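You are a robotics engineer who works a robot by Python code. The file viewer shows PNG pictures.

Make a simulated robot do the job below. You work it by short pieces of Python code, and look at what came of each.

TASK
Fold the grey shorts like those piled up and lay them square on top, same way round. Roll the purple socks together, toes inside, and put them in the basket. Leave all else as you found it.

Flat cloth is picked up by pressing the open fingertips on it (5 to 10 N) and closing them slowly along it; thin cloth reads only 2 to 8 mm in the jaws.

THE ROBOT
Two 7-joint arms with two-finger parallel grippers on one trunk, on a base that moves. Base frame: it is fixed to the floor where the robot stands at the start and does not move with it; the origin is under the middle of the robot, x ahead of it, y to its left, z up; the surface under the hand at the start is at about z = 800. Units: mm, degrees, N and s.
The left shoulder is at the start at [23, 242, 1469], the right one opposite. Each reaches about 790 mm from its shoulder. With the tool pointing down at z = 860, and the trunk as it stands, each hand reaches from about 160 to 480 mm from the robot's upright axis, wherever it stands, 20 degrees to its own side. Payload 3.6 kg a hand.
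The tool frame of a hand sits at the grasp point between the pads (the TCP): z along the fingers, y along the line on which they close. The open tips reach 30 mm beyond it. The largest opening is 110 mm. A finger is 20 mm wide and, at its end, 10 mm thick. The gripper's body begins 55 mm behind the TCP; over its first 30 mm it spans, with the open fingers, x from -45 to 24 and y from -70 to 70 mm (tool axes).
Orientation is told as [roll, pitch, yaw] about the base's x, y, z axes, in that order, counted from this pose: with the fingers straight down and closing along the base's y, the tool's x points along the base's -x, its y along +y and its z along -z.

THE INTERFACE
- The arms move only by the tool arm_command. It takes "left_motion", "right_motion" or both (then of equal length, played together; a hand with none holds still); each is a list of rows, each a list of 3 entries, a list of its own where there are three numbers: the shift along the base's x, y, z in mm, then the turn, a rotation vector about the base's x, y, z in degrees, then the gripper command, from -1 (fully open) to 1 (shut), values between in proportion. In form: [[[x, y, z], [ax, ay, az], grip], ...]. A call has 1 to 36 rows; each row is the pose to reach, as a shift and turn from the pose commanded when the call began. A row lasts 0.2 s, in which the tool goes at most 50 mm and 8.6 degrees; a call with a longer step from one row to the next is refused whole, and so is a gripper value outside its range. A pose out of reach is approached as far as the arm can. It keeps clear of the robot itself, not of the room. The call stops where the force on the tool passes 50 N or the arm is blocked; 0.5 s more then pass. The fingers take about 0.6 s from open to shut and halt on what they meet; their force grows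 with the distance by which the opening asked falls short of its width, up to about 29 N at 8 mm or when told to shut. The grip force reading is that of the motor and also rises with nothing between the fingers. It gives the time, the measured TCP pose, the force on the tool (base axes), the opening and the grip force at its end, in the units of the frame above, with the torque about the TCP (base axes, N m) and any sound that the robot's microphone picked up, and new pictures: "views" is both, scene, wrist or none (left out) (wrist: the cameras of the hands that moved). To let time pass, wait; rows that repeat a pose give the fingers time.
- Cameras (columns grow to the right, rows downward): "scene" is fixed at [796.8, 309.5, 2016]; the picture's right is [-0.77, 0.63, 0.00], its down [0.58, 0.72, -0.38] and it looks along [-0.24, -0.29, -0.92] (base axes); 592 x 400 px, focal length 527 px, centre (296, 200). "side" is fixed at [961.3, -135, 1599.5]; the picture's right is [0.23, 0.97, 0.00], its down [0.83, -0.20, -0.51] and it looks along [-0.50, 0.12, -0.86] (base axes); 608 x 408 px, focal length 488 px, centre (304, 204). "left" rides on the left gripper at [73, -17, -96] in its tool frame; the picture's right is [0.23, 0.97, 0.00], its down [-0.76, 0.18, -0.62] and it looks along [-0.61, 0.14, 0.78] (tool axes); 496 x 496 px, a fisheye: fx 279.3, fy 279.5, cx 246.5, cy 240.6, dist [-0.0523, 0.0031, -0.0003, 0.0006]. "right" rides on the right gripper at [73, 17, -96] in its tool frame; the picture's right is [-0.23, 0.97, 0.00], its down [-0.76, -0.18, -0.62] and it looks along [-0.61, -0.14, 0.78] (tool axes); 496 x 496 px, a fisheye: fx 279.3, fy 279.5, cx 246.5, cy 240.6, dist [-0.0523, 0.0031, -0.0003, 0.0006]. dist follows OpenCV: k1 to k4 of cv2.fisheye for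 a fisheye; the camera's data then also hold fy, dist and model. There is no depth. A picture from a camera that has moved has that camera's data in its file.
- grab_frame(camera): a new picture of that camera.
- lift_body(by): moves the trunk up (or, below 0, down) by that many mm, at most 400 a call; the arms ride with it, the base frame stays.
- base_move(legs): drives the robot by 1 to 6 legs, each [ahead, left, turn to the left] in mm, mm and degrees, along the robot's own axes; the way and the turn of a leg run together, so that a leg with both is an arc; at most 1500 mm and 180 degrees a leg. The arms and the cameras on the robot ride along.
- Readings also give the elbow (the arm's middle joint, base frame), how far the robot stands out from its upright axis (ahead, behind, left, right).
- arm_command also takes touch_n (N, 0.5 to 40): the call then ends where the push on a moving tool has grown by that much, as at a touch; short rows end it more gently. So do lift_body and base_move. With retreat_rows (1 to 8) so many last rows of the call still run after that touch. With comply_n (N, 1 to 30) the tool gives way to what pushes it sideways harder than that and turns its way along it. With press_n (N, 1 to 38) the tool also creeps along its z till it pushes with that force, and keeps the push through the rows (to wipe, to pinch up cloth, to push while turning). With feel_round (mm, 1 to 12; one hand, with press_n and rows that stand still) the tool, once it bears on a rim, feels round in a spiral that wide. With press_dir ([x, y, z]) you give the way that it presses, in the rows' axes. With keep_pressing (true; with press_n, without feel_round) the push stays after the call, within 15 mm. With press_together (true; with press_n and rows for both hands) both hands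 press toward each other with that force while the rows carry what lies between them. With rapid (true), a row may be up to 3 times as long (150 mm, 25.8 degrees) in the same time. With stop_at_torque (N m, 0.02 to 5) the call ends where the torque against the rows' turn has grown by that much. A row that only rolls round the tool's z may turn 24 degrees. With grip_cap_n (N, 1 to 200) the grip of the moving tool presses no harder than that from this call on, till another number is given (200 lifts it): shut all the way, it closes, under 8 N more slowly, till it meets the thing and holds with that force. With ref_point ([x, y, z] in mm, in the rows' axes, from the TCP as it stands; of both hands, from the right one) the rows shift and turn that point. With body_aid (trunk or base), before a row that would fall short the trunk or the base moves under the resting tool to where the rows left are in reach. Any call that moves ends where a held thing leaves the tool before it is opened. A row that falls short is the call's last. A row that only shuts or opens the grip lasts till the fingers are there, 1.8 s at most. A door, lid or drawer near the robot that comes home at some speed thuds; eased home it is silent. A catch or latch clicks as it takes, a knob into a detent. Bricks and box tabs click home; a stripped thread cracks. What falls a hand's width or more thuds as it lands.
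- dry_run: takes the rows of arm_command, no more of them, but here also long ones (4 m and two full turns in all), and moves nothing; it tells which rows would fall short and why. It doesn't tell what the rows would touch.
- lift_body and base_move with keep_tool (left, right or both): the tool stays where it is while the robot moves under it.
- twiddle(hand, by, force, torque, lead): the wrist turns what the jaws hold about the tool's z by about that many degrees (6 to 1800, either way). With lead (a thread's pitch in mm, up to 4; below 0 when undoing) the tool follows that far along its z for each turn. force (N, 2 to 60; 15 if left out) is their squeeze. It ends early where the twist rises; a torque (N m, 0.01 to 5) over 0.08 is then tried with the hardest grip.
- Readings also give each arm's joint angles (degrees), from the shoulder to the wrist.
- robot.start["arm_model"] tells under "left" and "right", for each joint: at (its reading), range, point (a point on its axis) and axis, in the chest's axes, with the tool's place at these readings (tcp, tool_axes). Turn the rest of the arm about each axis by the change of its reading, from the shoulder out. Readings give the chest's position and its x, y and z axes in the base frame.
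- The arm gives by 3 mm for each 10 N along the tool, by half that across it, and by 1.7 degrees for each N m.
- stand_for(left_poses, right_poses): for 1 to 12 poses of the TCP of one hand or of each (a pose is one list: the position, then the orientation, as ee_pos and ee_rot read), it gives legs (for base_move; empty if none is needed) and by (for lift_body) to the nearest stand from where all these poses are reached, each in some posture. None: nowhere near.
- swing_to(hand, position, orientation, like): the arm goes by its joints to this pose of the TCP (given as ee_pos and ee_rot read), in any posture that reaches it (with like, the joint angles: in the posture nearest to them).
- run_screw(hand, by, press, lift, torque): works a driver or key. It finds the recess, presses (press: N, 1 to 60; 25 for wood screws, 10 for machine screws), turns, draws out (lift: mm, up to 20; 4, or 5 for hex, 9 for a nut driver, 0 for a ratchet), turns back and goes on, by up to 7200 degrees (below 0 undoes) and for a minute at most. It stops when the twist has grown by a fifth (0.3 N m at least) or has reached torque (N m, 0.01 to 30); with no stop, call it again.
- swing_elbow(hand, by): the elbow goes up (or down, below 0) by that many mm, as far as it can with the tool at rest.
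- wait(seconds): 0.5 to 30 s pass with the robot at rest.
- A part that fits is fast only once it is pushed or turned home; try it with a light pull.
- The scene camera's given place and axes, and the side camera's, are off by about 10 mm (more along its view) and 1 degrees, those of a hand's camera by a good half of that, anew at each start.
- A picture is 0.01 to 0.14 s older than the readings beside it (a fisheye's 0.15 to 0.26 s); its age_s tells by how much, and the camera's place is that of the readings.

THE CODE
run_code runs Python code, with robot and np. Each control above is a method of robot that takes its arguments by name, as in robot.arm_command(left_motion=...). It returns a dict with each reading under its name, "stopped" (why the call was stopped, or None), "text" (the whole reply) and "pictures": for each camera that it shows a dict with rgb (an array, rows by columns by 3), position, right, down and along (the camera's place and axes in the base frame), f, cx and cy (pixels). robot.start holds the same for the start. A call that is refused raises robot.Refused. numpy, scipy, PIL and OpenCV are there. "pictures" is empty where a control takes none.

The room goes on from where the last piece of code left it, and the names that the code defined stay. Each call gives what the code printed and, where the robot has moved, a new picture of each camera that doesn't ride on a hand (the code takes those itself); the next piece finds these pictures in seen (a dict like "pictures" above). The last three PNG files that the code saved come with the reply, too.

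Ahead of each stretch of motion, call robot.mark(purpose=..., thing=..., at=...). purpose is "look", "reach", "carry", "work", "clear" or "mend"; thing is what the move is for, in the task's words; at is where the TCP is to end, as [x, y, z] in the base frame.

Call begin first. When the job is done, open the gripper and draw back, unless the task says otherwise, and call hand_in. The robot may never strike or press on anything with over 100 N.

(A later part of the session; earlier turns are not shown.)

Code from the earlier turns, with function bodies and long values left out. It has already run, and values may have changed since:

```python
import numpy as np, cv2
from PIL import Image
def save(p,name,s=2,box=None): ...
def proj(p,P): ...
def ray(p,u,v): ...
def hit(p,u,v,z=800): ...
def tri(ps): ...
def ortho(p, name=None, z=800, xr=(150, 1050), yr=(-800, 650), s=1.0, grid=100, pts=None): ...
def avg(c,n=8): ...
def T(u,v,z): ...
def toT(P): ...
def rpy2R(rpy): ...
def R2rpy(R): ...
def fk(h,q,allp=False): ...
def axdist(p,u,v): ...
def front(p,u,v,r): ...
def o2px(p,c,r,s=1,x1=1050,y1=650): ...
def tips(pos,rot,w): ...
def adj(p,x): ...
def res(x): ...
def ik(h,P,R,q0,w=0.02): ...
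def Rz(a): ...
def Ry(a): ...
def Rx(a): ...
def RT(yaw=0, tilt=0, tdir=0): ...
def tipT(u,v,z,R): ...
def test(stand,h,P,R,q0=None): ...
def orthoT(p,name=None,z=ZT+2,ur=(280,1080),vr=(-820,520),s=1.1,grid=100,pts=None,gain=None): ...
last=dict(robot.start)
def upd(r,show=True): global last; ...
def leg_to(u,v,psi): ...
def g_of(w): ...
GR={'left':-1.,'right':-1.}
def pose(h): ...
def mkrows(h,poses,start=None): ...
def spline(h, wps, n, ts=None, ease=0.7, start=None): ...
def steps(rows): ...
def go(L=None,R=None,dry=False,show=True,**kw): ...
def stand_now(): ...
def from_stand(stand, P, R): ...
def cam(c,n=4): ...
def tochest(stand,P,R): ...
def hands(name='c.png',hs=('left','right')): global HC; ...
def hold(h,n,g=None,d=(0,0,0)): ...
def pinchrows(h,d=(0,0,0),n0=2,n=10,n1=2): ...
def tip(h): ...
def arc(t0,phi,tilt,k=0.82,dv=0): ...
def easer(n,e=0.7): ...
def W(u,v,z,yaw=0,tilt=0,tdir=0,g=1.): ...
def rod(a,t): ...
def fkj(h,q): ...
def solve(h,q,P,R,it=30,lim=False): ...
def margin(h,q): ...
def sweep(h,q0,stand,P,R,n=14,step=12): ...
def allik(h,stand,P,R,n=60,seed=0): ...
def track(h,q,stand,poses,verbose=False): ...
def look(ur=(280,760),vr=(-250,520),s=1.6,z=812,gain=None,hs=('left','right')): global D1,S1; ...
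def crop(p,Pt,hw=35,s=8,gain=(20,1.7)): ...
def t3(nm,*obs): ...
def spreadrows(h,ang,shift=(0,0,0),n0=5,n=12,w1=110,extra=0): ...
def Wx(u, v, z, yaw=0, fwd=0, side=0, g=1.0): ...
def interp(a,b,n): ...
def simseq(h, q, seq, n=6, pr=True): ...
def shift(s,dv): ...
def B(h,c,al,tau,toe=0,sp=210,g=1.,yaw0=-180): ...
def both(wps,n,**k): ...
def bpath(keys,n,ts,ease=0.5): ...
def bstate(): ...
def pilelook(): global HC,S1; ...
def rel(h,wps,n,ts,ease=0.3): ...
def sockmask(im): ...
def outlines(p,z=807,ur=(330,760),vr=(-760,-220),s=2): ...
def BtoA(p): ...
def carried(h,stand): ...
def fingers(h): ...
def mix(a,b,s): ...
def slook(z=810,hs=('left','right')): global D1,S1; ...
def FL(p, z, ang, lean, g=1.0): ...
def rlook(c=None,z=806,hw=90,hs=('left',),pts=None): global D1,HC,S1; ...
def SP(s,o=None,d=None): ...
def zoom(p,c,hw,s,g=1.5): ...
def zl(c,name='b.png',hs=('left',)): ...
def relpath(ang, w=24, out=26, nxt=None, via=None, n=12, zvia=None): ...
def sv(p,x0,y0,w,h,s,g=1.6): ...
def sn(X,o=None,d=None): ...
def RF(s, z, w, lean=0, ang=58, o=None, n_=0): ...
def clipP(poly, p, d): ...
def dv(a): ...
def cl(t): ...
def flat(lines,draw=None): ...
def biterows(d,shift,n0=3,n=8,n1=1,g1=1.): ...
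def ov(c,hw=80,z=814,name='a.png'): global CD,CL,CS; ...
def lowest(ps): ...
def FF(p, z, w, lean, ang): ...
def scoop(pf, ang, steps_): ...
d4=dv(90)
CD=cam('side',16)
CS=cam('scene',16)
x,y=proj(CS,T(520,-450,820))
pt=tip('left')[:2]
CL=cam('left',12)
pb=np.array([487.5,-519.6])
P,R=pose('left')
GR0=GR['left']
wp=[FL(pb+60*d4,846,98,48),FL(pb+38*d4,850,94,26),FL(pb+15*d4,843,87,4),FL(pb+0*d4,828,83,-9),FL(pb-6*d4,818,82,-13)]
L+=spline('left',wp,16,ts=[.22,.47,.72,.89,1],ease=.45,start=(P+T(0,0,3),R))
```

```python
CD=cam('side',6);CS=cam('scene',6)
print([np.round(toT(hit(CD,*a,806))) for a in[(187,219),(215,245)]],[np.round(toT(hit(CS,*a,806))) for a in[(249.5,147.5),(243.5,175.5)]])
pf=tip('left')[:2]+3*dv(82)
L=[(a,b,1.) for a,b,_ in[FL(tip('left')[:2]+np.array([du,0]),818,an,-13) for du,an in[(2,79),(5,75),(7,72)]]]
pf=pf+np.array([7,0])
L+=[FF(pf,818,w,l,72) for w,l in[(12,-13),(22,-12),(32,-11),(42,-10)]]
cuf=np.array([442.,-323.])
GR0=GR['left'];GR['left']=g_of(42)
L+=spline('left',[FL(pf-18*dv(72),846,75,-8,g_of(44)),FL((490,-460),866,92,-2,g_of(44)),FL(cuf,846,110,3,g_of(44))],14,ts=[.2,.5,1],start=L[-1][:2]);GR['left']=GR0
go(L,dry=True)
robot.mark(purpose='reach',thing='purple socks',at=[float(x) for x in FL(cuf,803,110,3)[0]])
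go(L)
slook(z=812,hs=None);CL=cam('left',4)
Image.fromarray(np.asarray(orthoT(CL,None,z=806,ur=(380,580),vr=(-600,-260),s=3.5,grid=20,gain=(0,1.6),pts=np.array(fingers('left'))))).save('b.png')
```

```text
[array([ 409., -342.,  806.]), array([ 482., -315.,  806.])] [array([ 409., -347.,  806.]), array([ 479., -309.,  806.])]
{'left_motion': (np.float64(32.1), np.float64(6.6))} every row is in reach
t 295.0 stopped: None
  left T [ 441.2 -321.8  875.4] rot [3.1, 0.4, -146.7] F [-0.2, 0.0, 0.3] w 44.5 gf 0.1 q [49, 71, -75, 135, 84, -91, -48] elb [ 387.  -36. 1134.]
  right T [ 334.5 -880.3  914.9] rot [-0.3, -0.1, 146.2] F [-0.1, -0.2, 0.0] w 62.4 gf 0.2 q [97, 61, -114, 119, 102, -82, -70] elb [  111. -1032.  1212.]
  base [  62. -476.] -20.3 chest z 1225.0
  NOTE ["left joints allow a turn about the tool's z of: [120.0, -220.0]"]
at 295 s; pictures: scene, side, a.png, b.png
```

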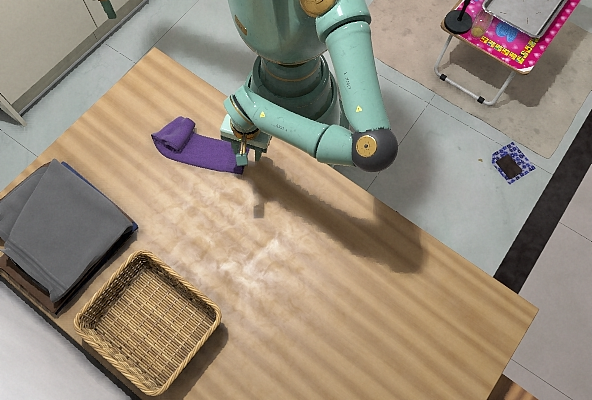

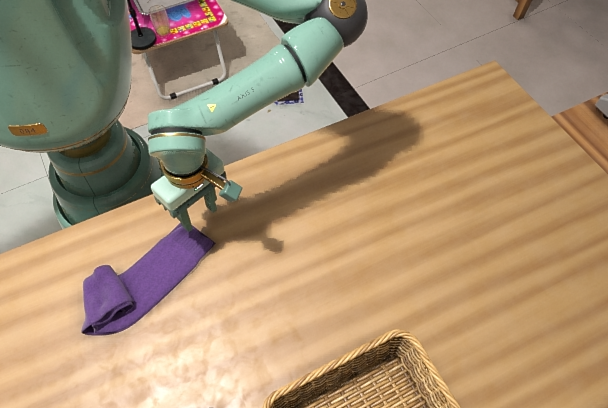

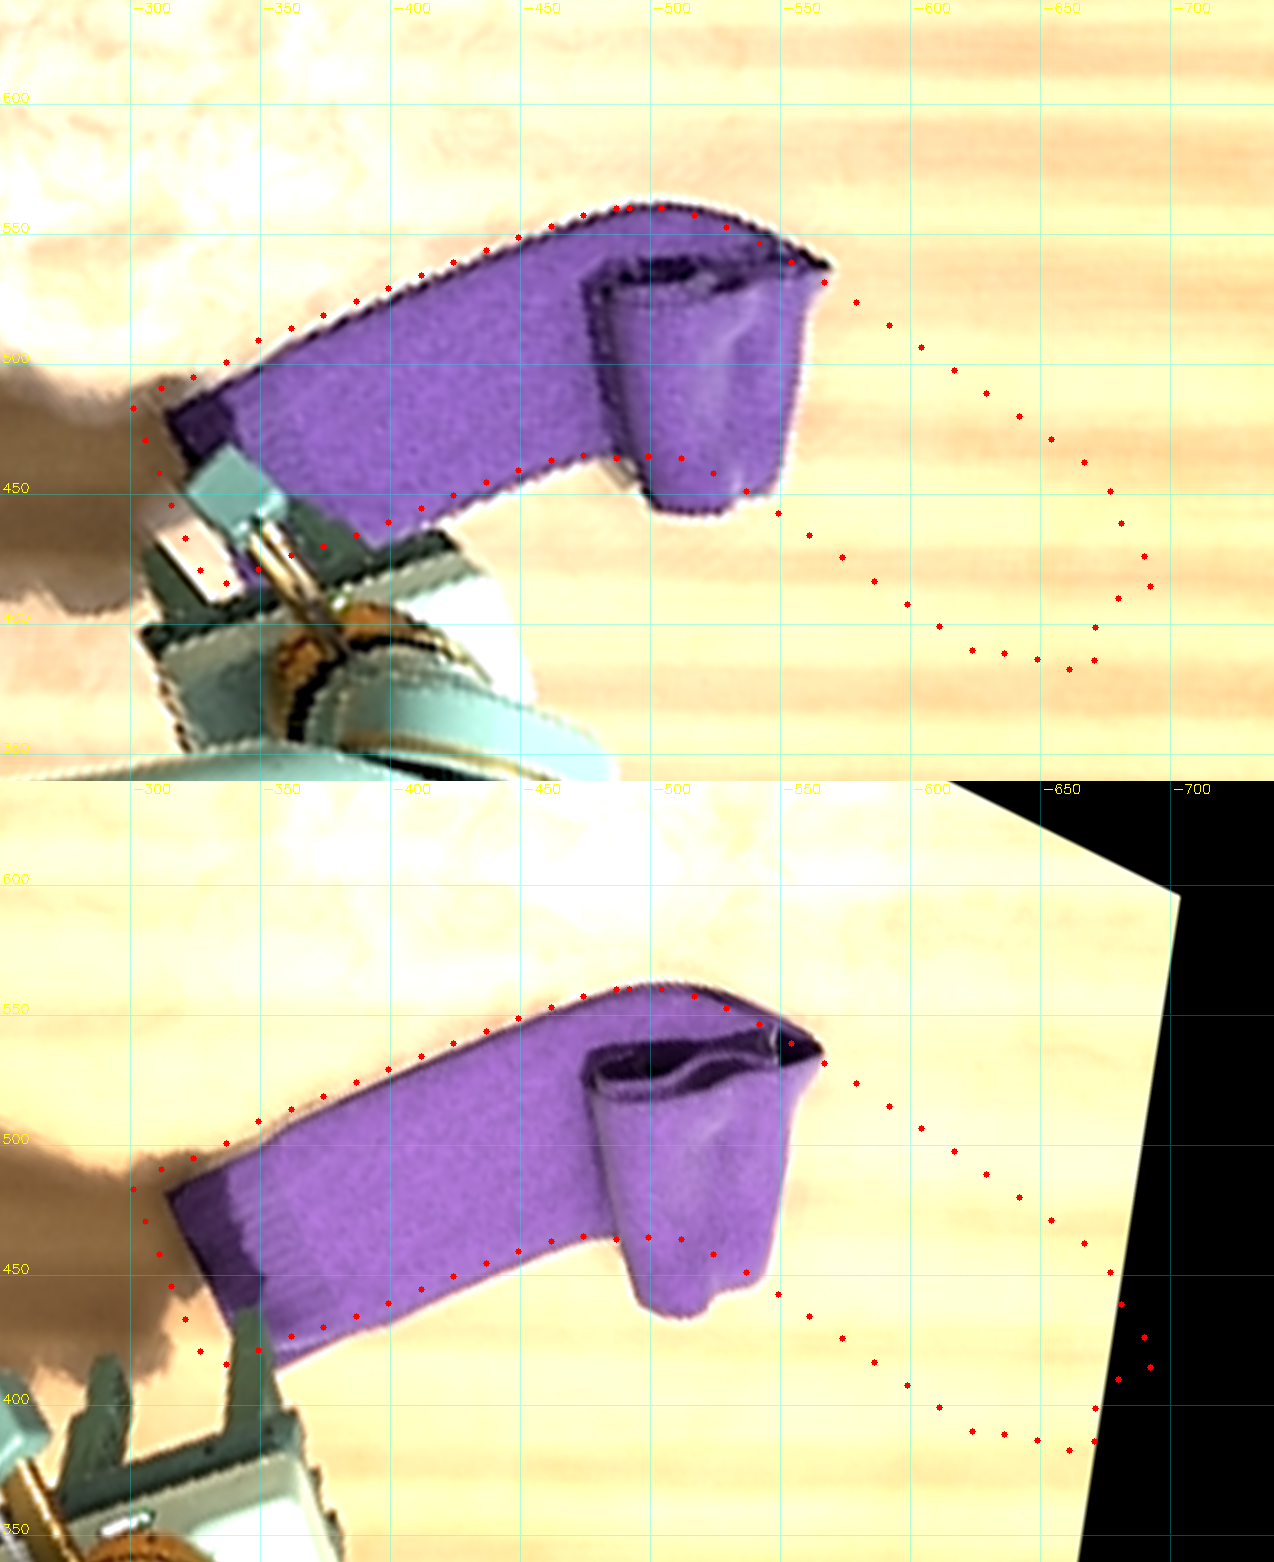

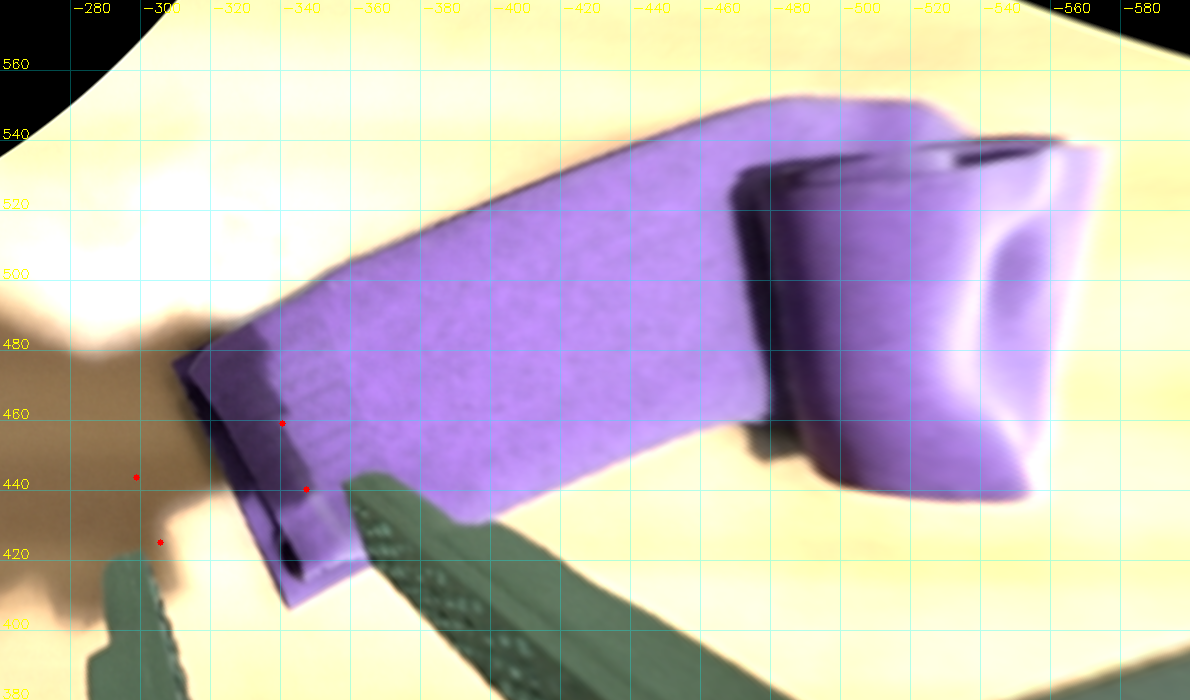

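```python
dc=dv(114);cuf=np.array([443.5,-326.5])
go(spline('left',[FL(cuf-6*dc,807,114,4,g_of(44))],5))
go(biterows(-dc,20,n0=3,n=8,n1=2),press_n=6,press_dir=[0,0,-1])
print(tip('left'));ov(tip('left')[:2],z=808)
```

```text
t 296.4 stopped: None
  left T [ 446.  -329.9  837.1] rot [4.0, -0.5, -143.0] F [-0.3, -0.1, 0.3] w 44.5 gf 0.0 q [45, 68, -76, 129, 77, -86, -47] elb [ 389.  -45. 1113.]
  right T [ 334.7 -880.4  914.8] rot [-0.3, -0.1, 146.2] F [0.0, -0.2, -0.1] w 62.4 gf 0.1 q [97, 61, -114, 119, 102, -82, -70] elb [  111. -1032.  1212.]
  base [  62. -476.] -20.3 chest z 1225.0
  NOTE ["left joints allow a turn about the tool's z of: [120.0, -220.0]"]
t 299.4 stopped: None
  left T [ 453.9 -347.7  833.2] rot [4.1, 0.0, -143.1] F [-1.7, 0.9, 5.0] w 3.8 gf 29.2 q [46, 64, -76, 127, 78, -88, -46] elb [ 398.  -61. 1101.]
  right T [ 334.3 -880.3  914.8] rot [-0.3, -0.1, 146.2] F [0.0, -0.3, 0.0] w 62.4 gf 0.1 q [97, 61, -114, 119, 102, -82, -70] elb [  111. -1032.  1212.]
  base [  62. -476.] -20.3 chest z 1225.0
  NOTE ["left joints allow a turn about the tool's z of: [120.0, -220.0]"]
[ 454.76527678 -349.68871747  803.27677651]
at 299 s; pictures: scene, side, a.png, c.png
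```

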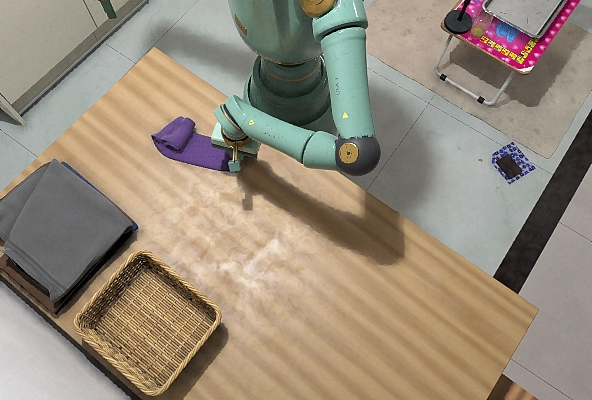

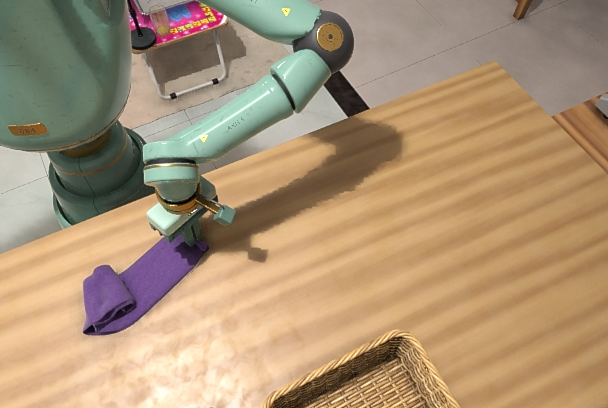

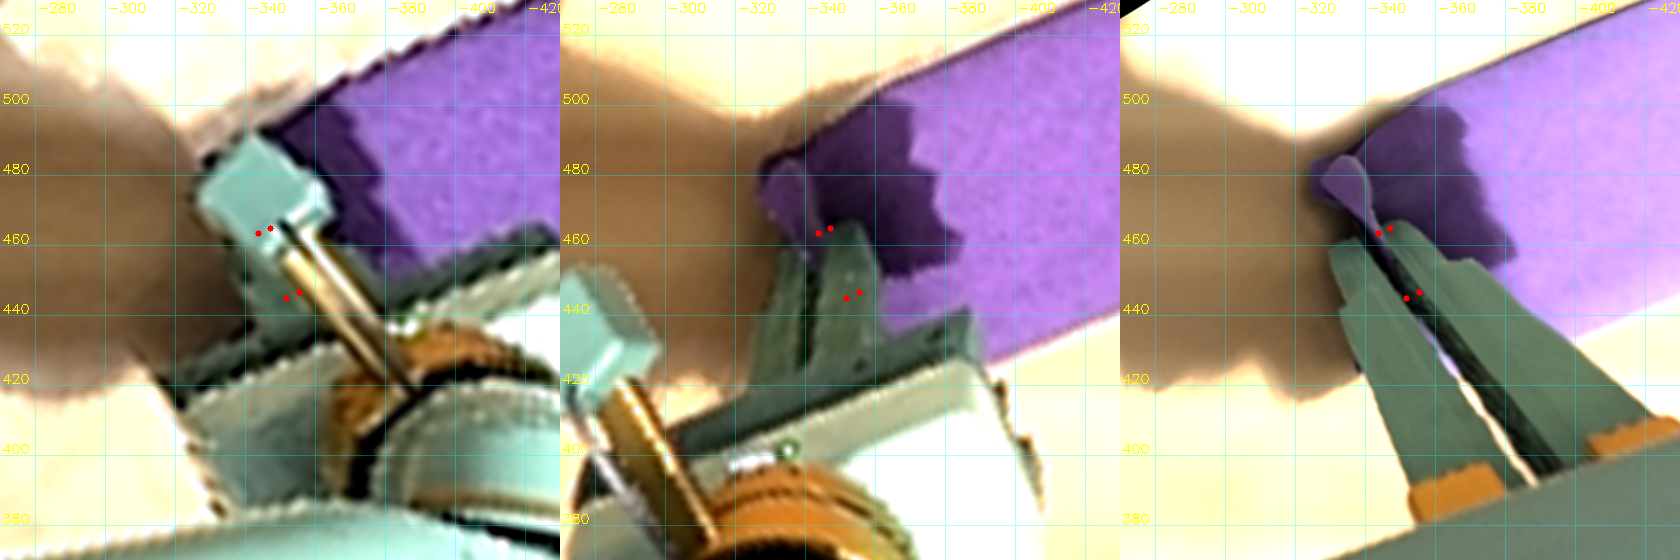

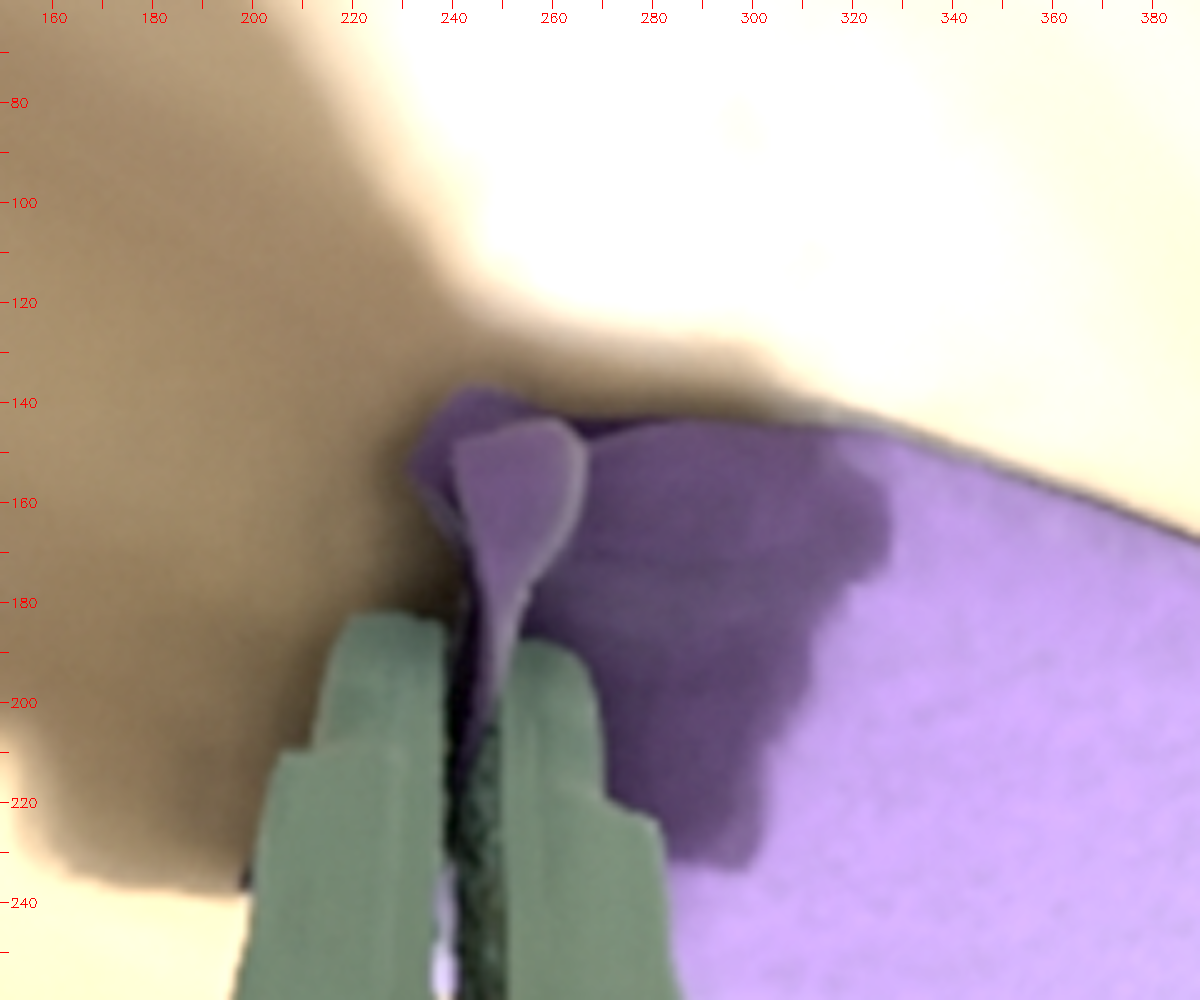

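```python
pc=tip('left')[:2];da=-dv(98.5)
wp=[FL(pc+x*da,z,an,l) for x,z,an,l in[(22,834,112,2),(68,880,105,-2),(120,906,98,-8),(168,898,91,-15),(208,872,86,-21),(232,846,83,-25)]]
L=spline('left',wp,17,ease=.55)
go(L,dry=True)
simseq('left',last['left_joint angles'],[(stand_now(),(*pose('left'),1.))]+[(stand_now(),w) for w in wp[1::2]])
robot.mark(purpose='work',thing='purple socks',at=[float(x) for x in wp[-1][0]])
go(L)
print(tip('left'));ov((495,-535),z=820);zl((495,-535,820),hs=('left','right'))
```

```text
{'left_motion': (np.float64(24.4), np.float64(4.0))} every row is in reach
    left (17, [64, 49, -78, 125, 103, -113, -34], [459, -135, 1108])
    left (22, [84, 22, -95, 102, 120, -120, -37], [508, -288, 1154])
    left (25, [79, 2, -99, 74, 119, -126, -47], [475, -392, 1122])
t 303.3 stopped: None
  left T [ 486.6 -591.5  871.4] rot [-24.8, 0.0, -173.8] F [-0.6, -0.2, 0.2] w 3.8 gf 28.9 q [74, 2, -92, 74, 117, -134, -44] elb [ 467. -387. 1100.]
  right T [ 334.6 -880.4  914.7] rot [-0.3, -0.1, 146.2] F [0.1, -0.3, 0.0] w 62.4 gf 0.0 q [97, 61, -114, 119, 102, -82, -70] elb [  111. -1032.  1212.]
  base [  62. -476.] -20.3 chest z 1225.5
  NOTE ["left joints allow a turn about the tool's z of: [140.0, -240.0]"]
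[ 488.11495852 -578.98957645  844.16667564]
at 303 s; pictures: scene, side, a.png, c.png, b.png
```

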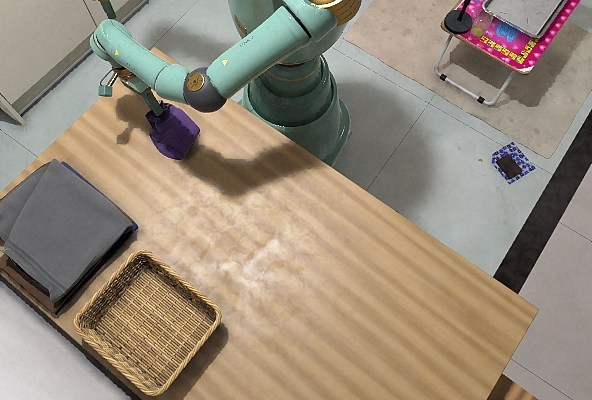

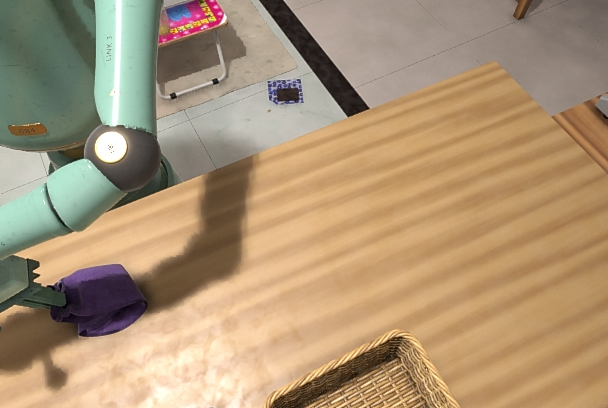

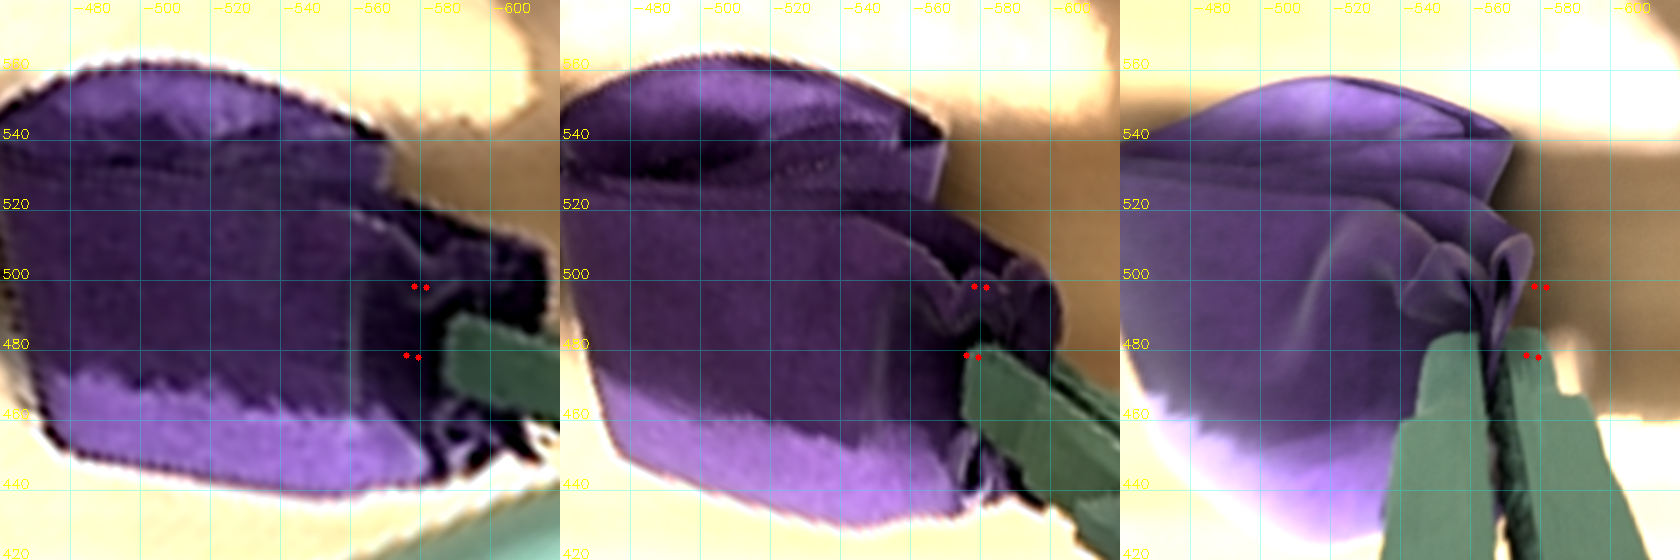

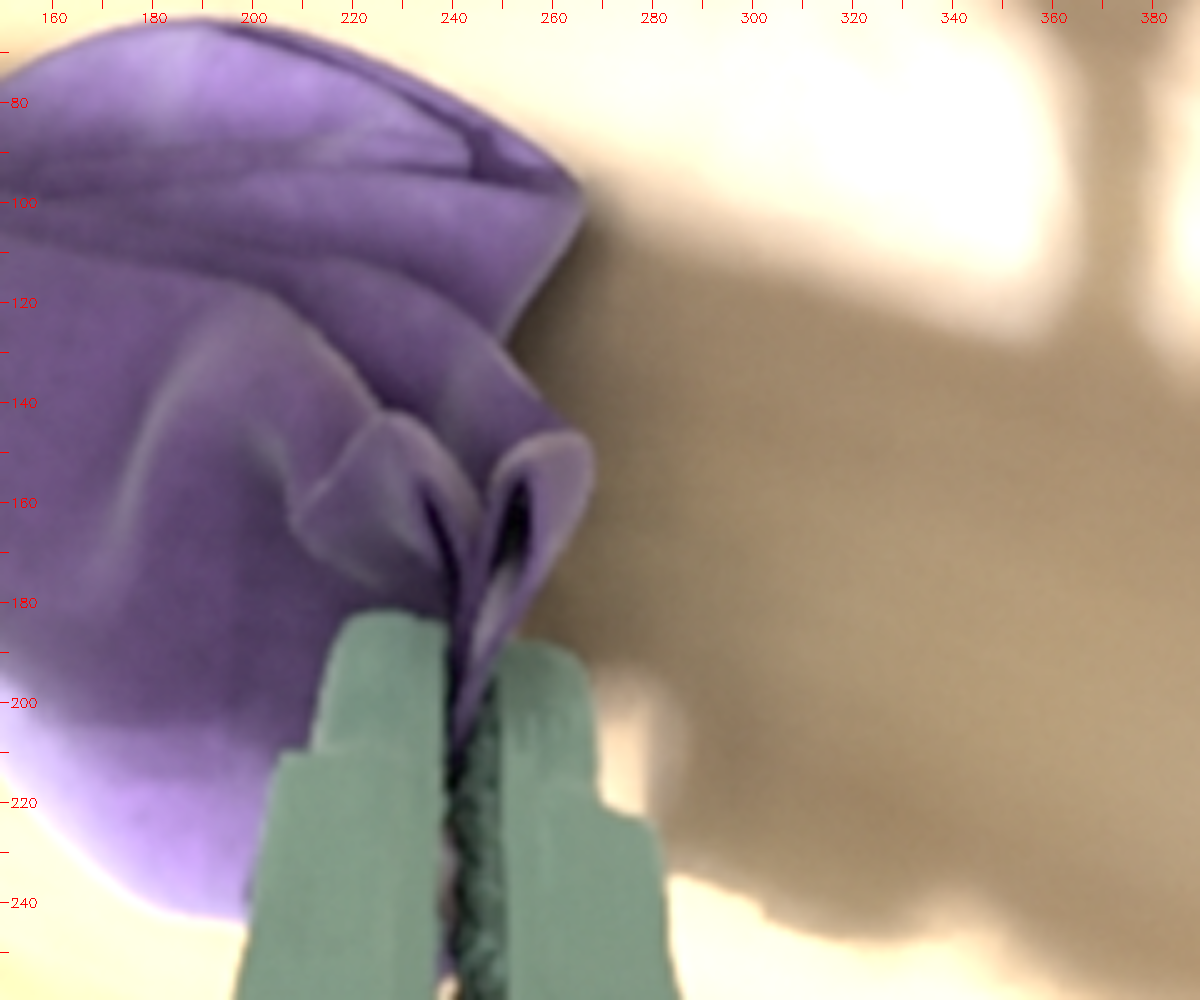

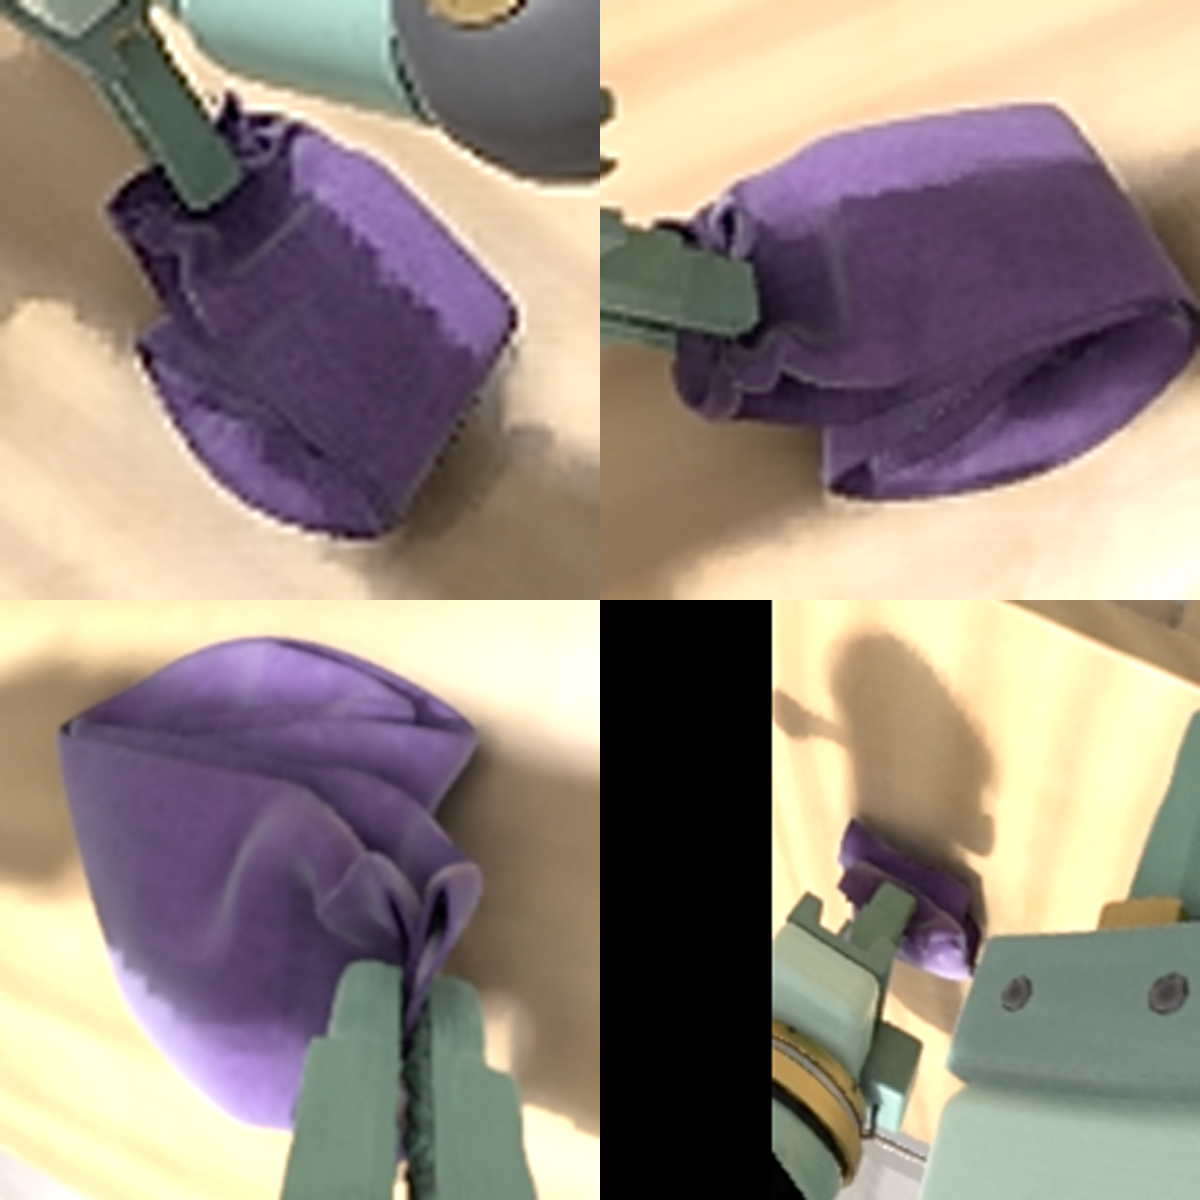

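```python
wp=[FL((489,-596),840,80,-27),FL((488,-608),830,77,-30)]
L=spline('left',wp,7,ease=.6)
robot.mark(purpose='work',thing='purple socks',at=[float(x) for x in wp[-1][0]])
go(L)
print(tip('left'));ov((495,-545),hw=90,z=822);zl((495,-535,820),hs=('left','right'))
```

```text
t 305.1 stopped: None
  left T [ 485.  -623.1  855.5] rot [-30.2, -0.1, -179.6] F [0.0, 0.4, -0.2] w 3.8 gf 28.7 q [72, -8, -94, 58, 113, -136, -52] elb [ 435. -437. 1093.]
  right T [ 334.6 -880.4  914.8] rot [-0.3, -0.1, 146.2] F [0.0, -0.3, -0.2] w 62.4 gf 0.1 q [97, 61, -114, 119, 102, -82, -70] elb [  111. -1032.  1212.]
  base [  62. -476.] -20.3 chest z 1225.4
  NOTE ["left joints allow a turn about the tool's z of: [130.0, -250.0]"]
[ 488.25941835 -608.40794919  829.57179543]
at 305 s; pictures: scene, side, a.png, c.png, b.png
```

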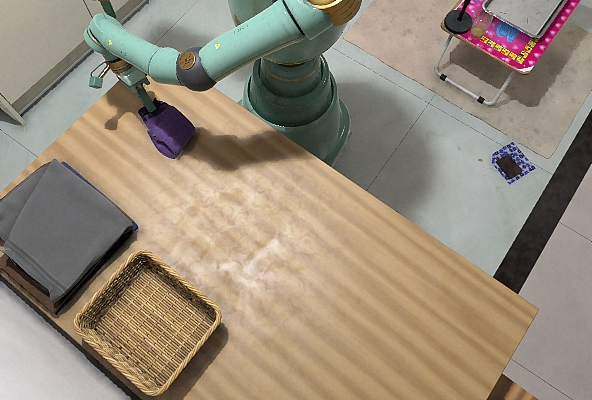

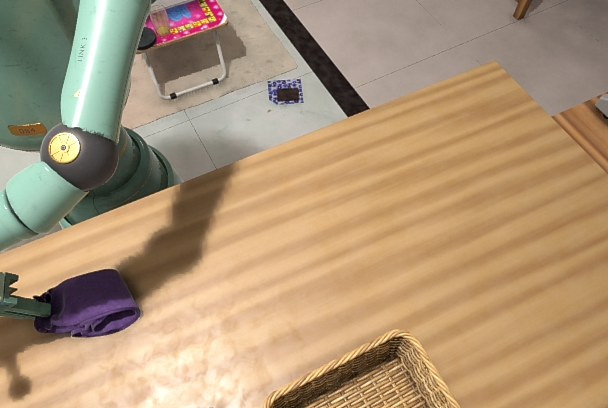

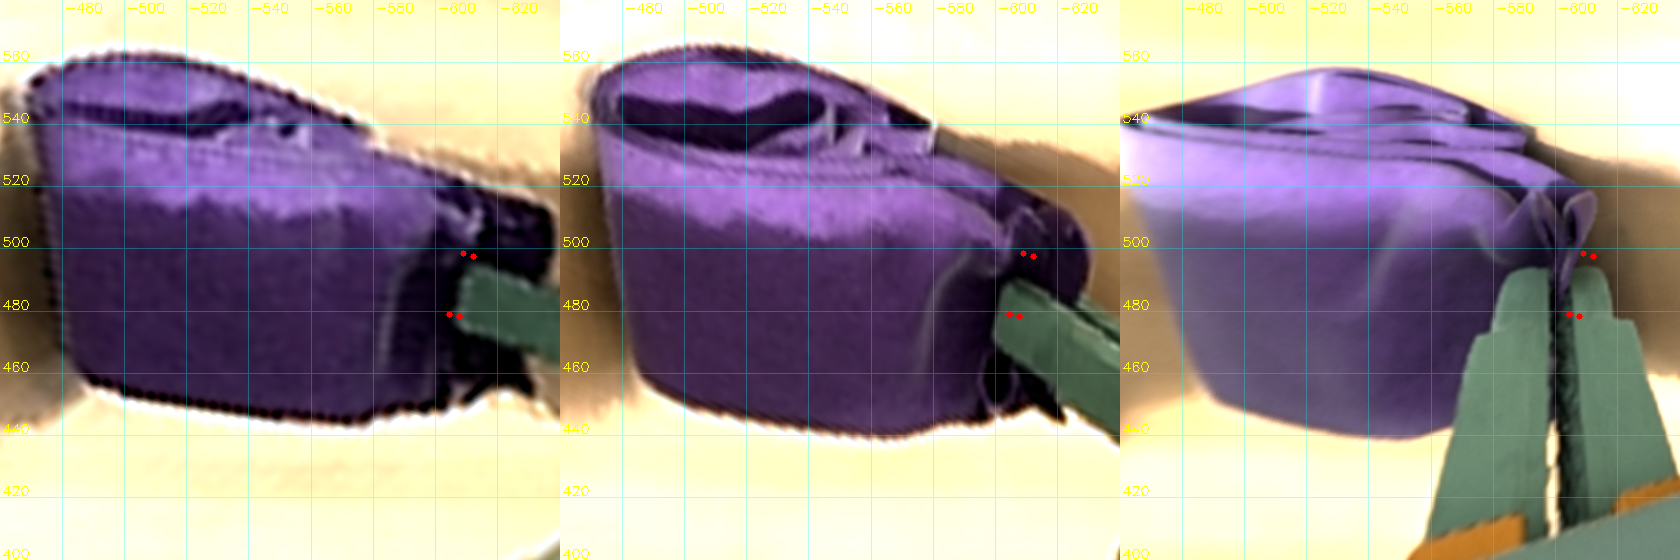

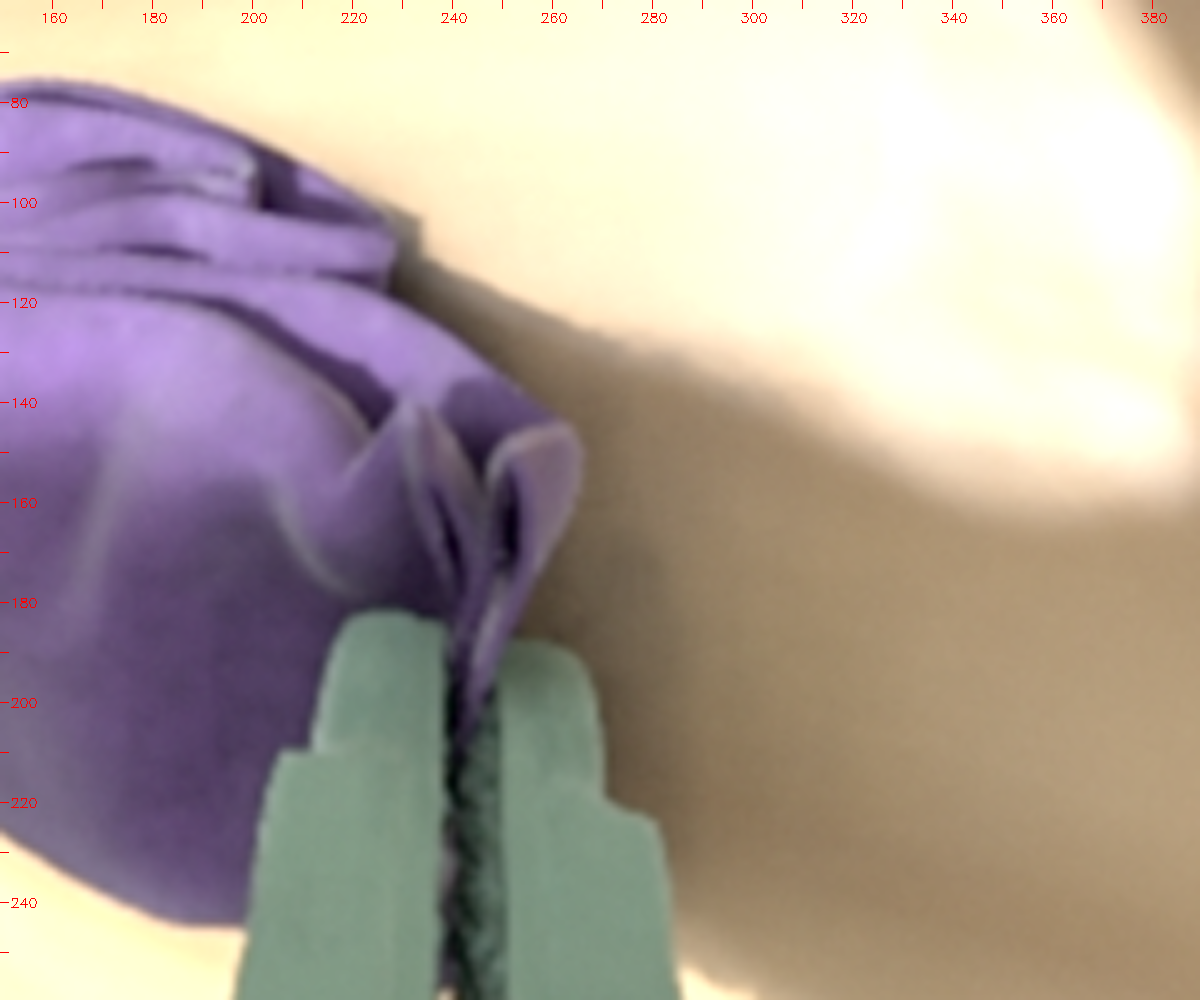

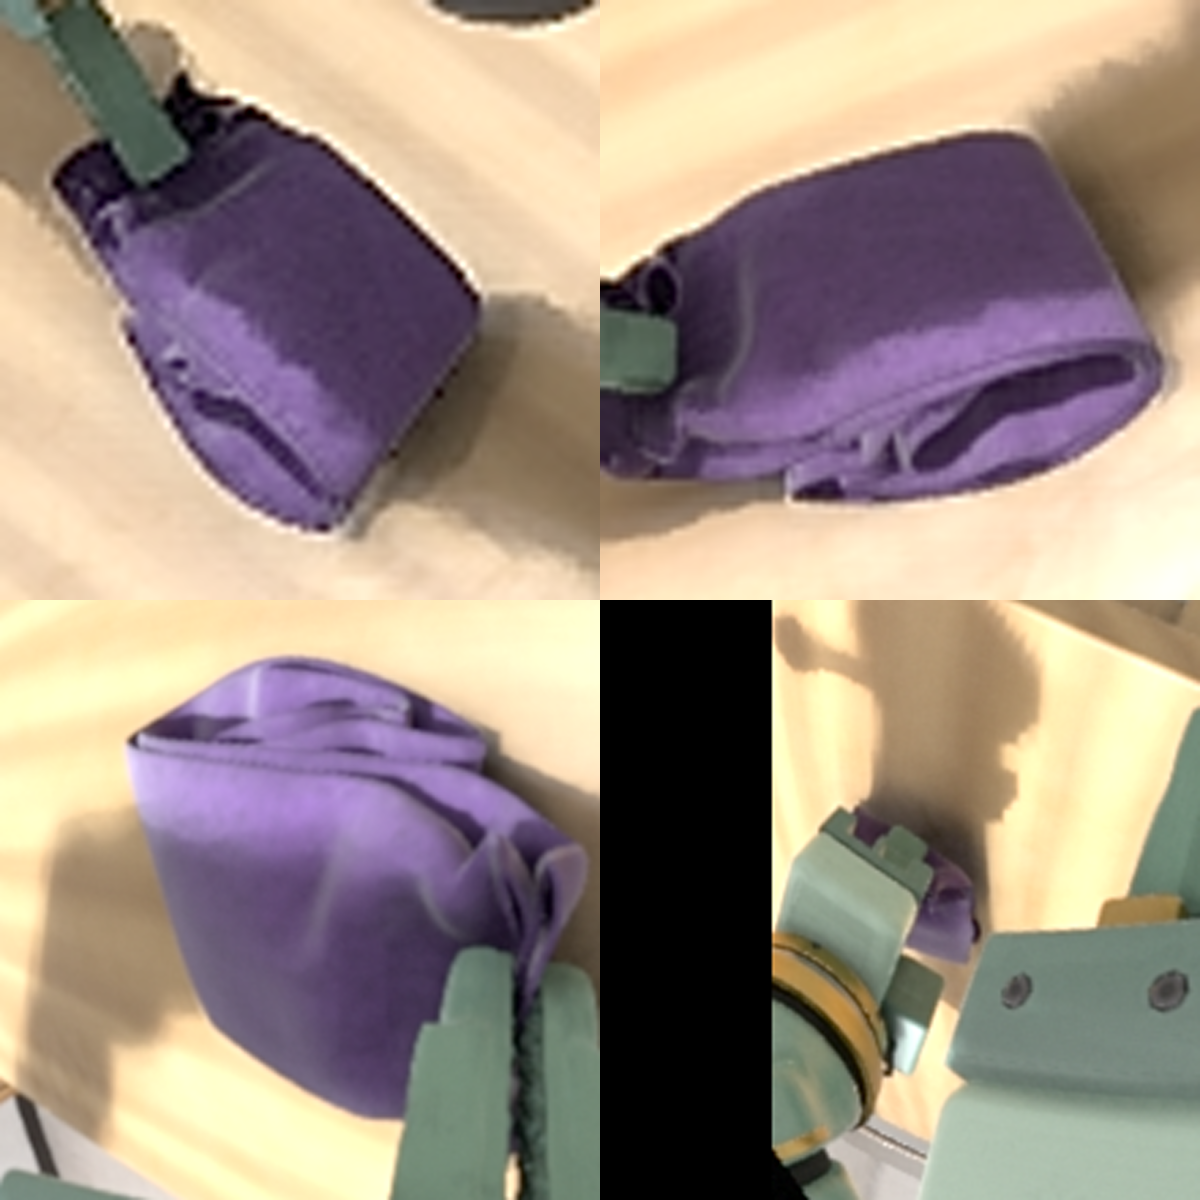

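```python
CL=cam('left',12);CD=cam('side',16);CS=cam('scene',16)
x,y=proj(CD,T(505,-535,820));Image.fromarray(sv(CD,int(x)-62,int(y)-42,124,84,10,1.8)).save('a.png')
x,y=proj(CS,T(505,-535,820));Image.fromarray(sv(CS,int(x)-40,int(y)-36,80,72,13,2.0)).save('b.png')
Image.fromarray(sv(CL,70,60,220,200,5,1.5)).save('c.png')
```

```text
at 305 s; pictures: a.png, b.png, c.png
```

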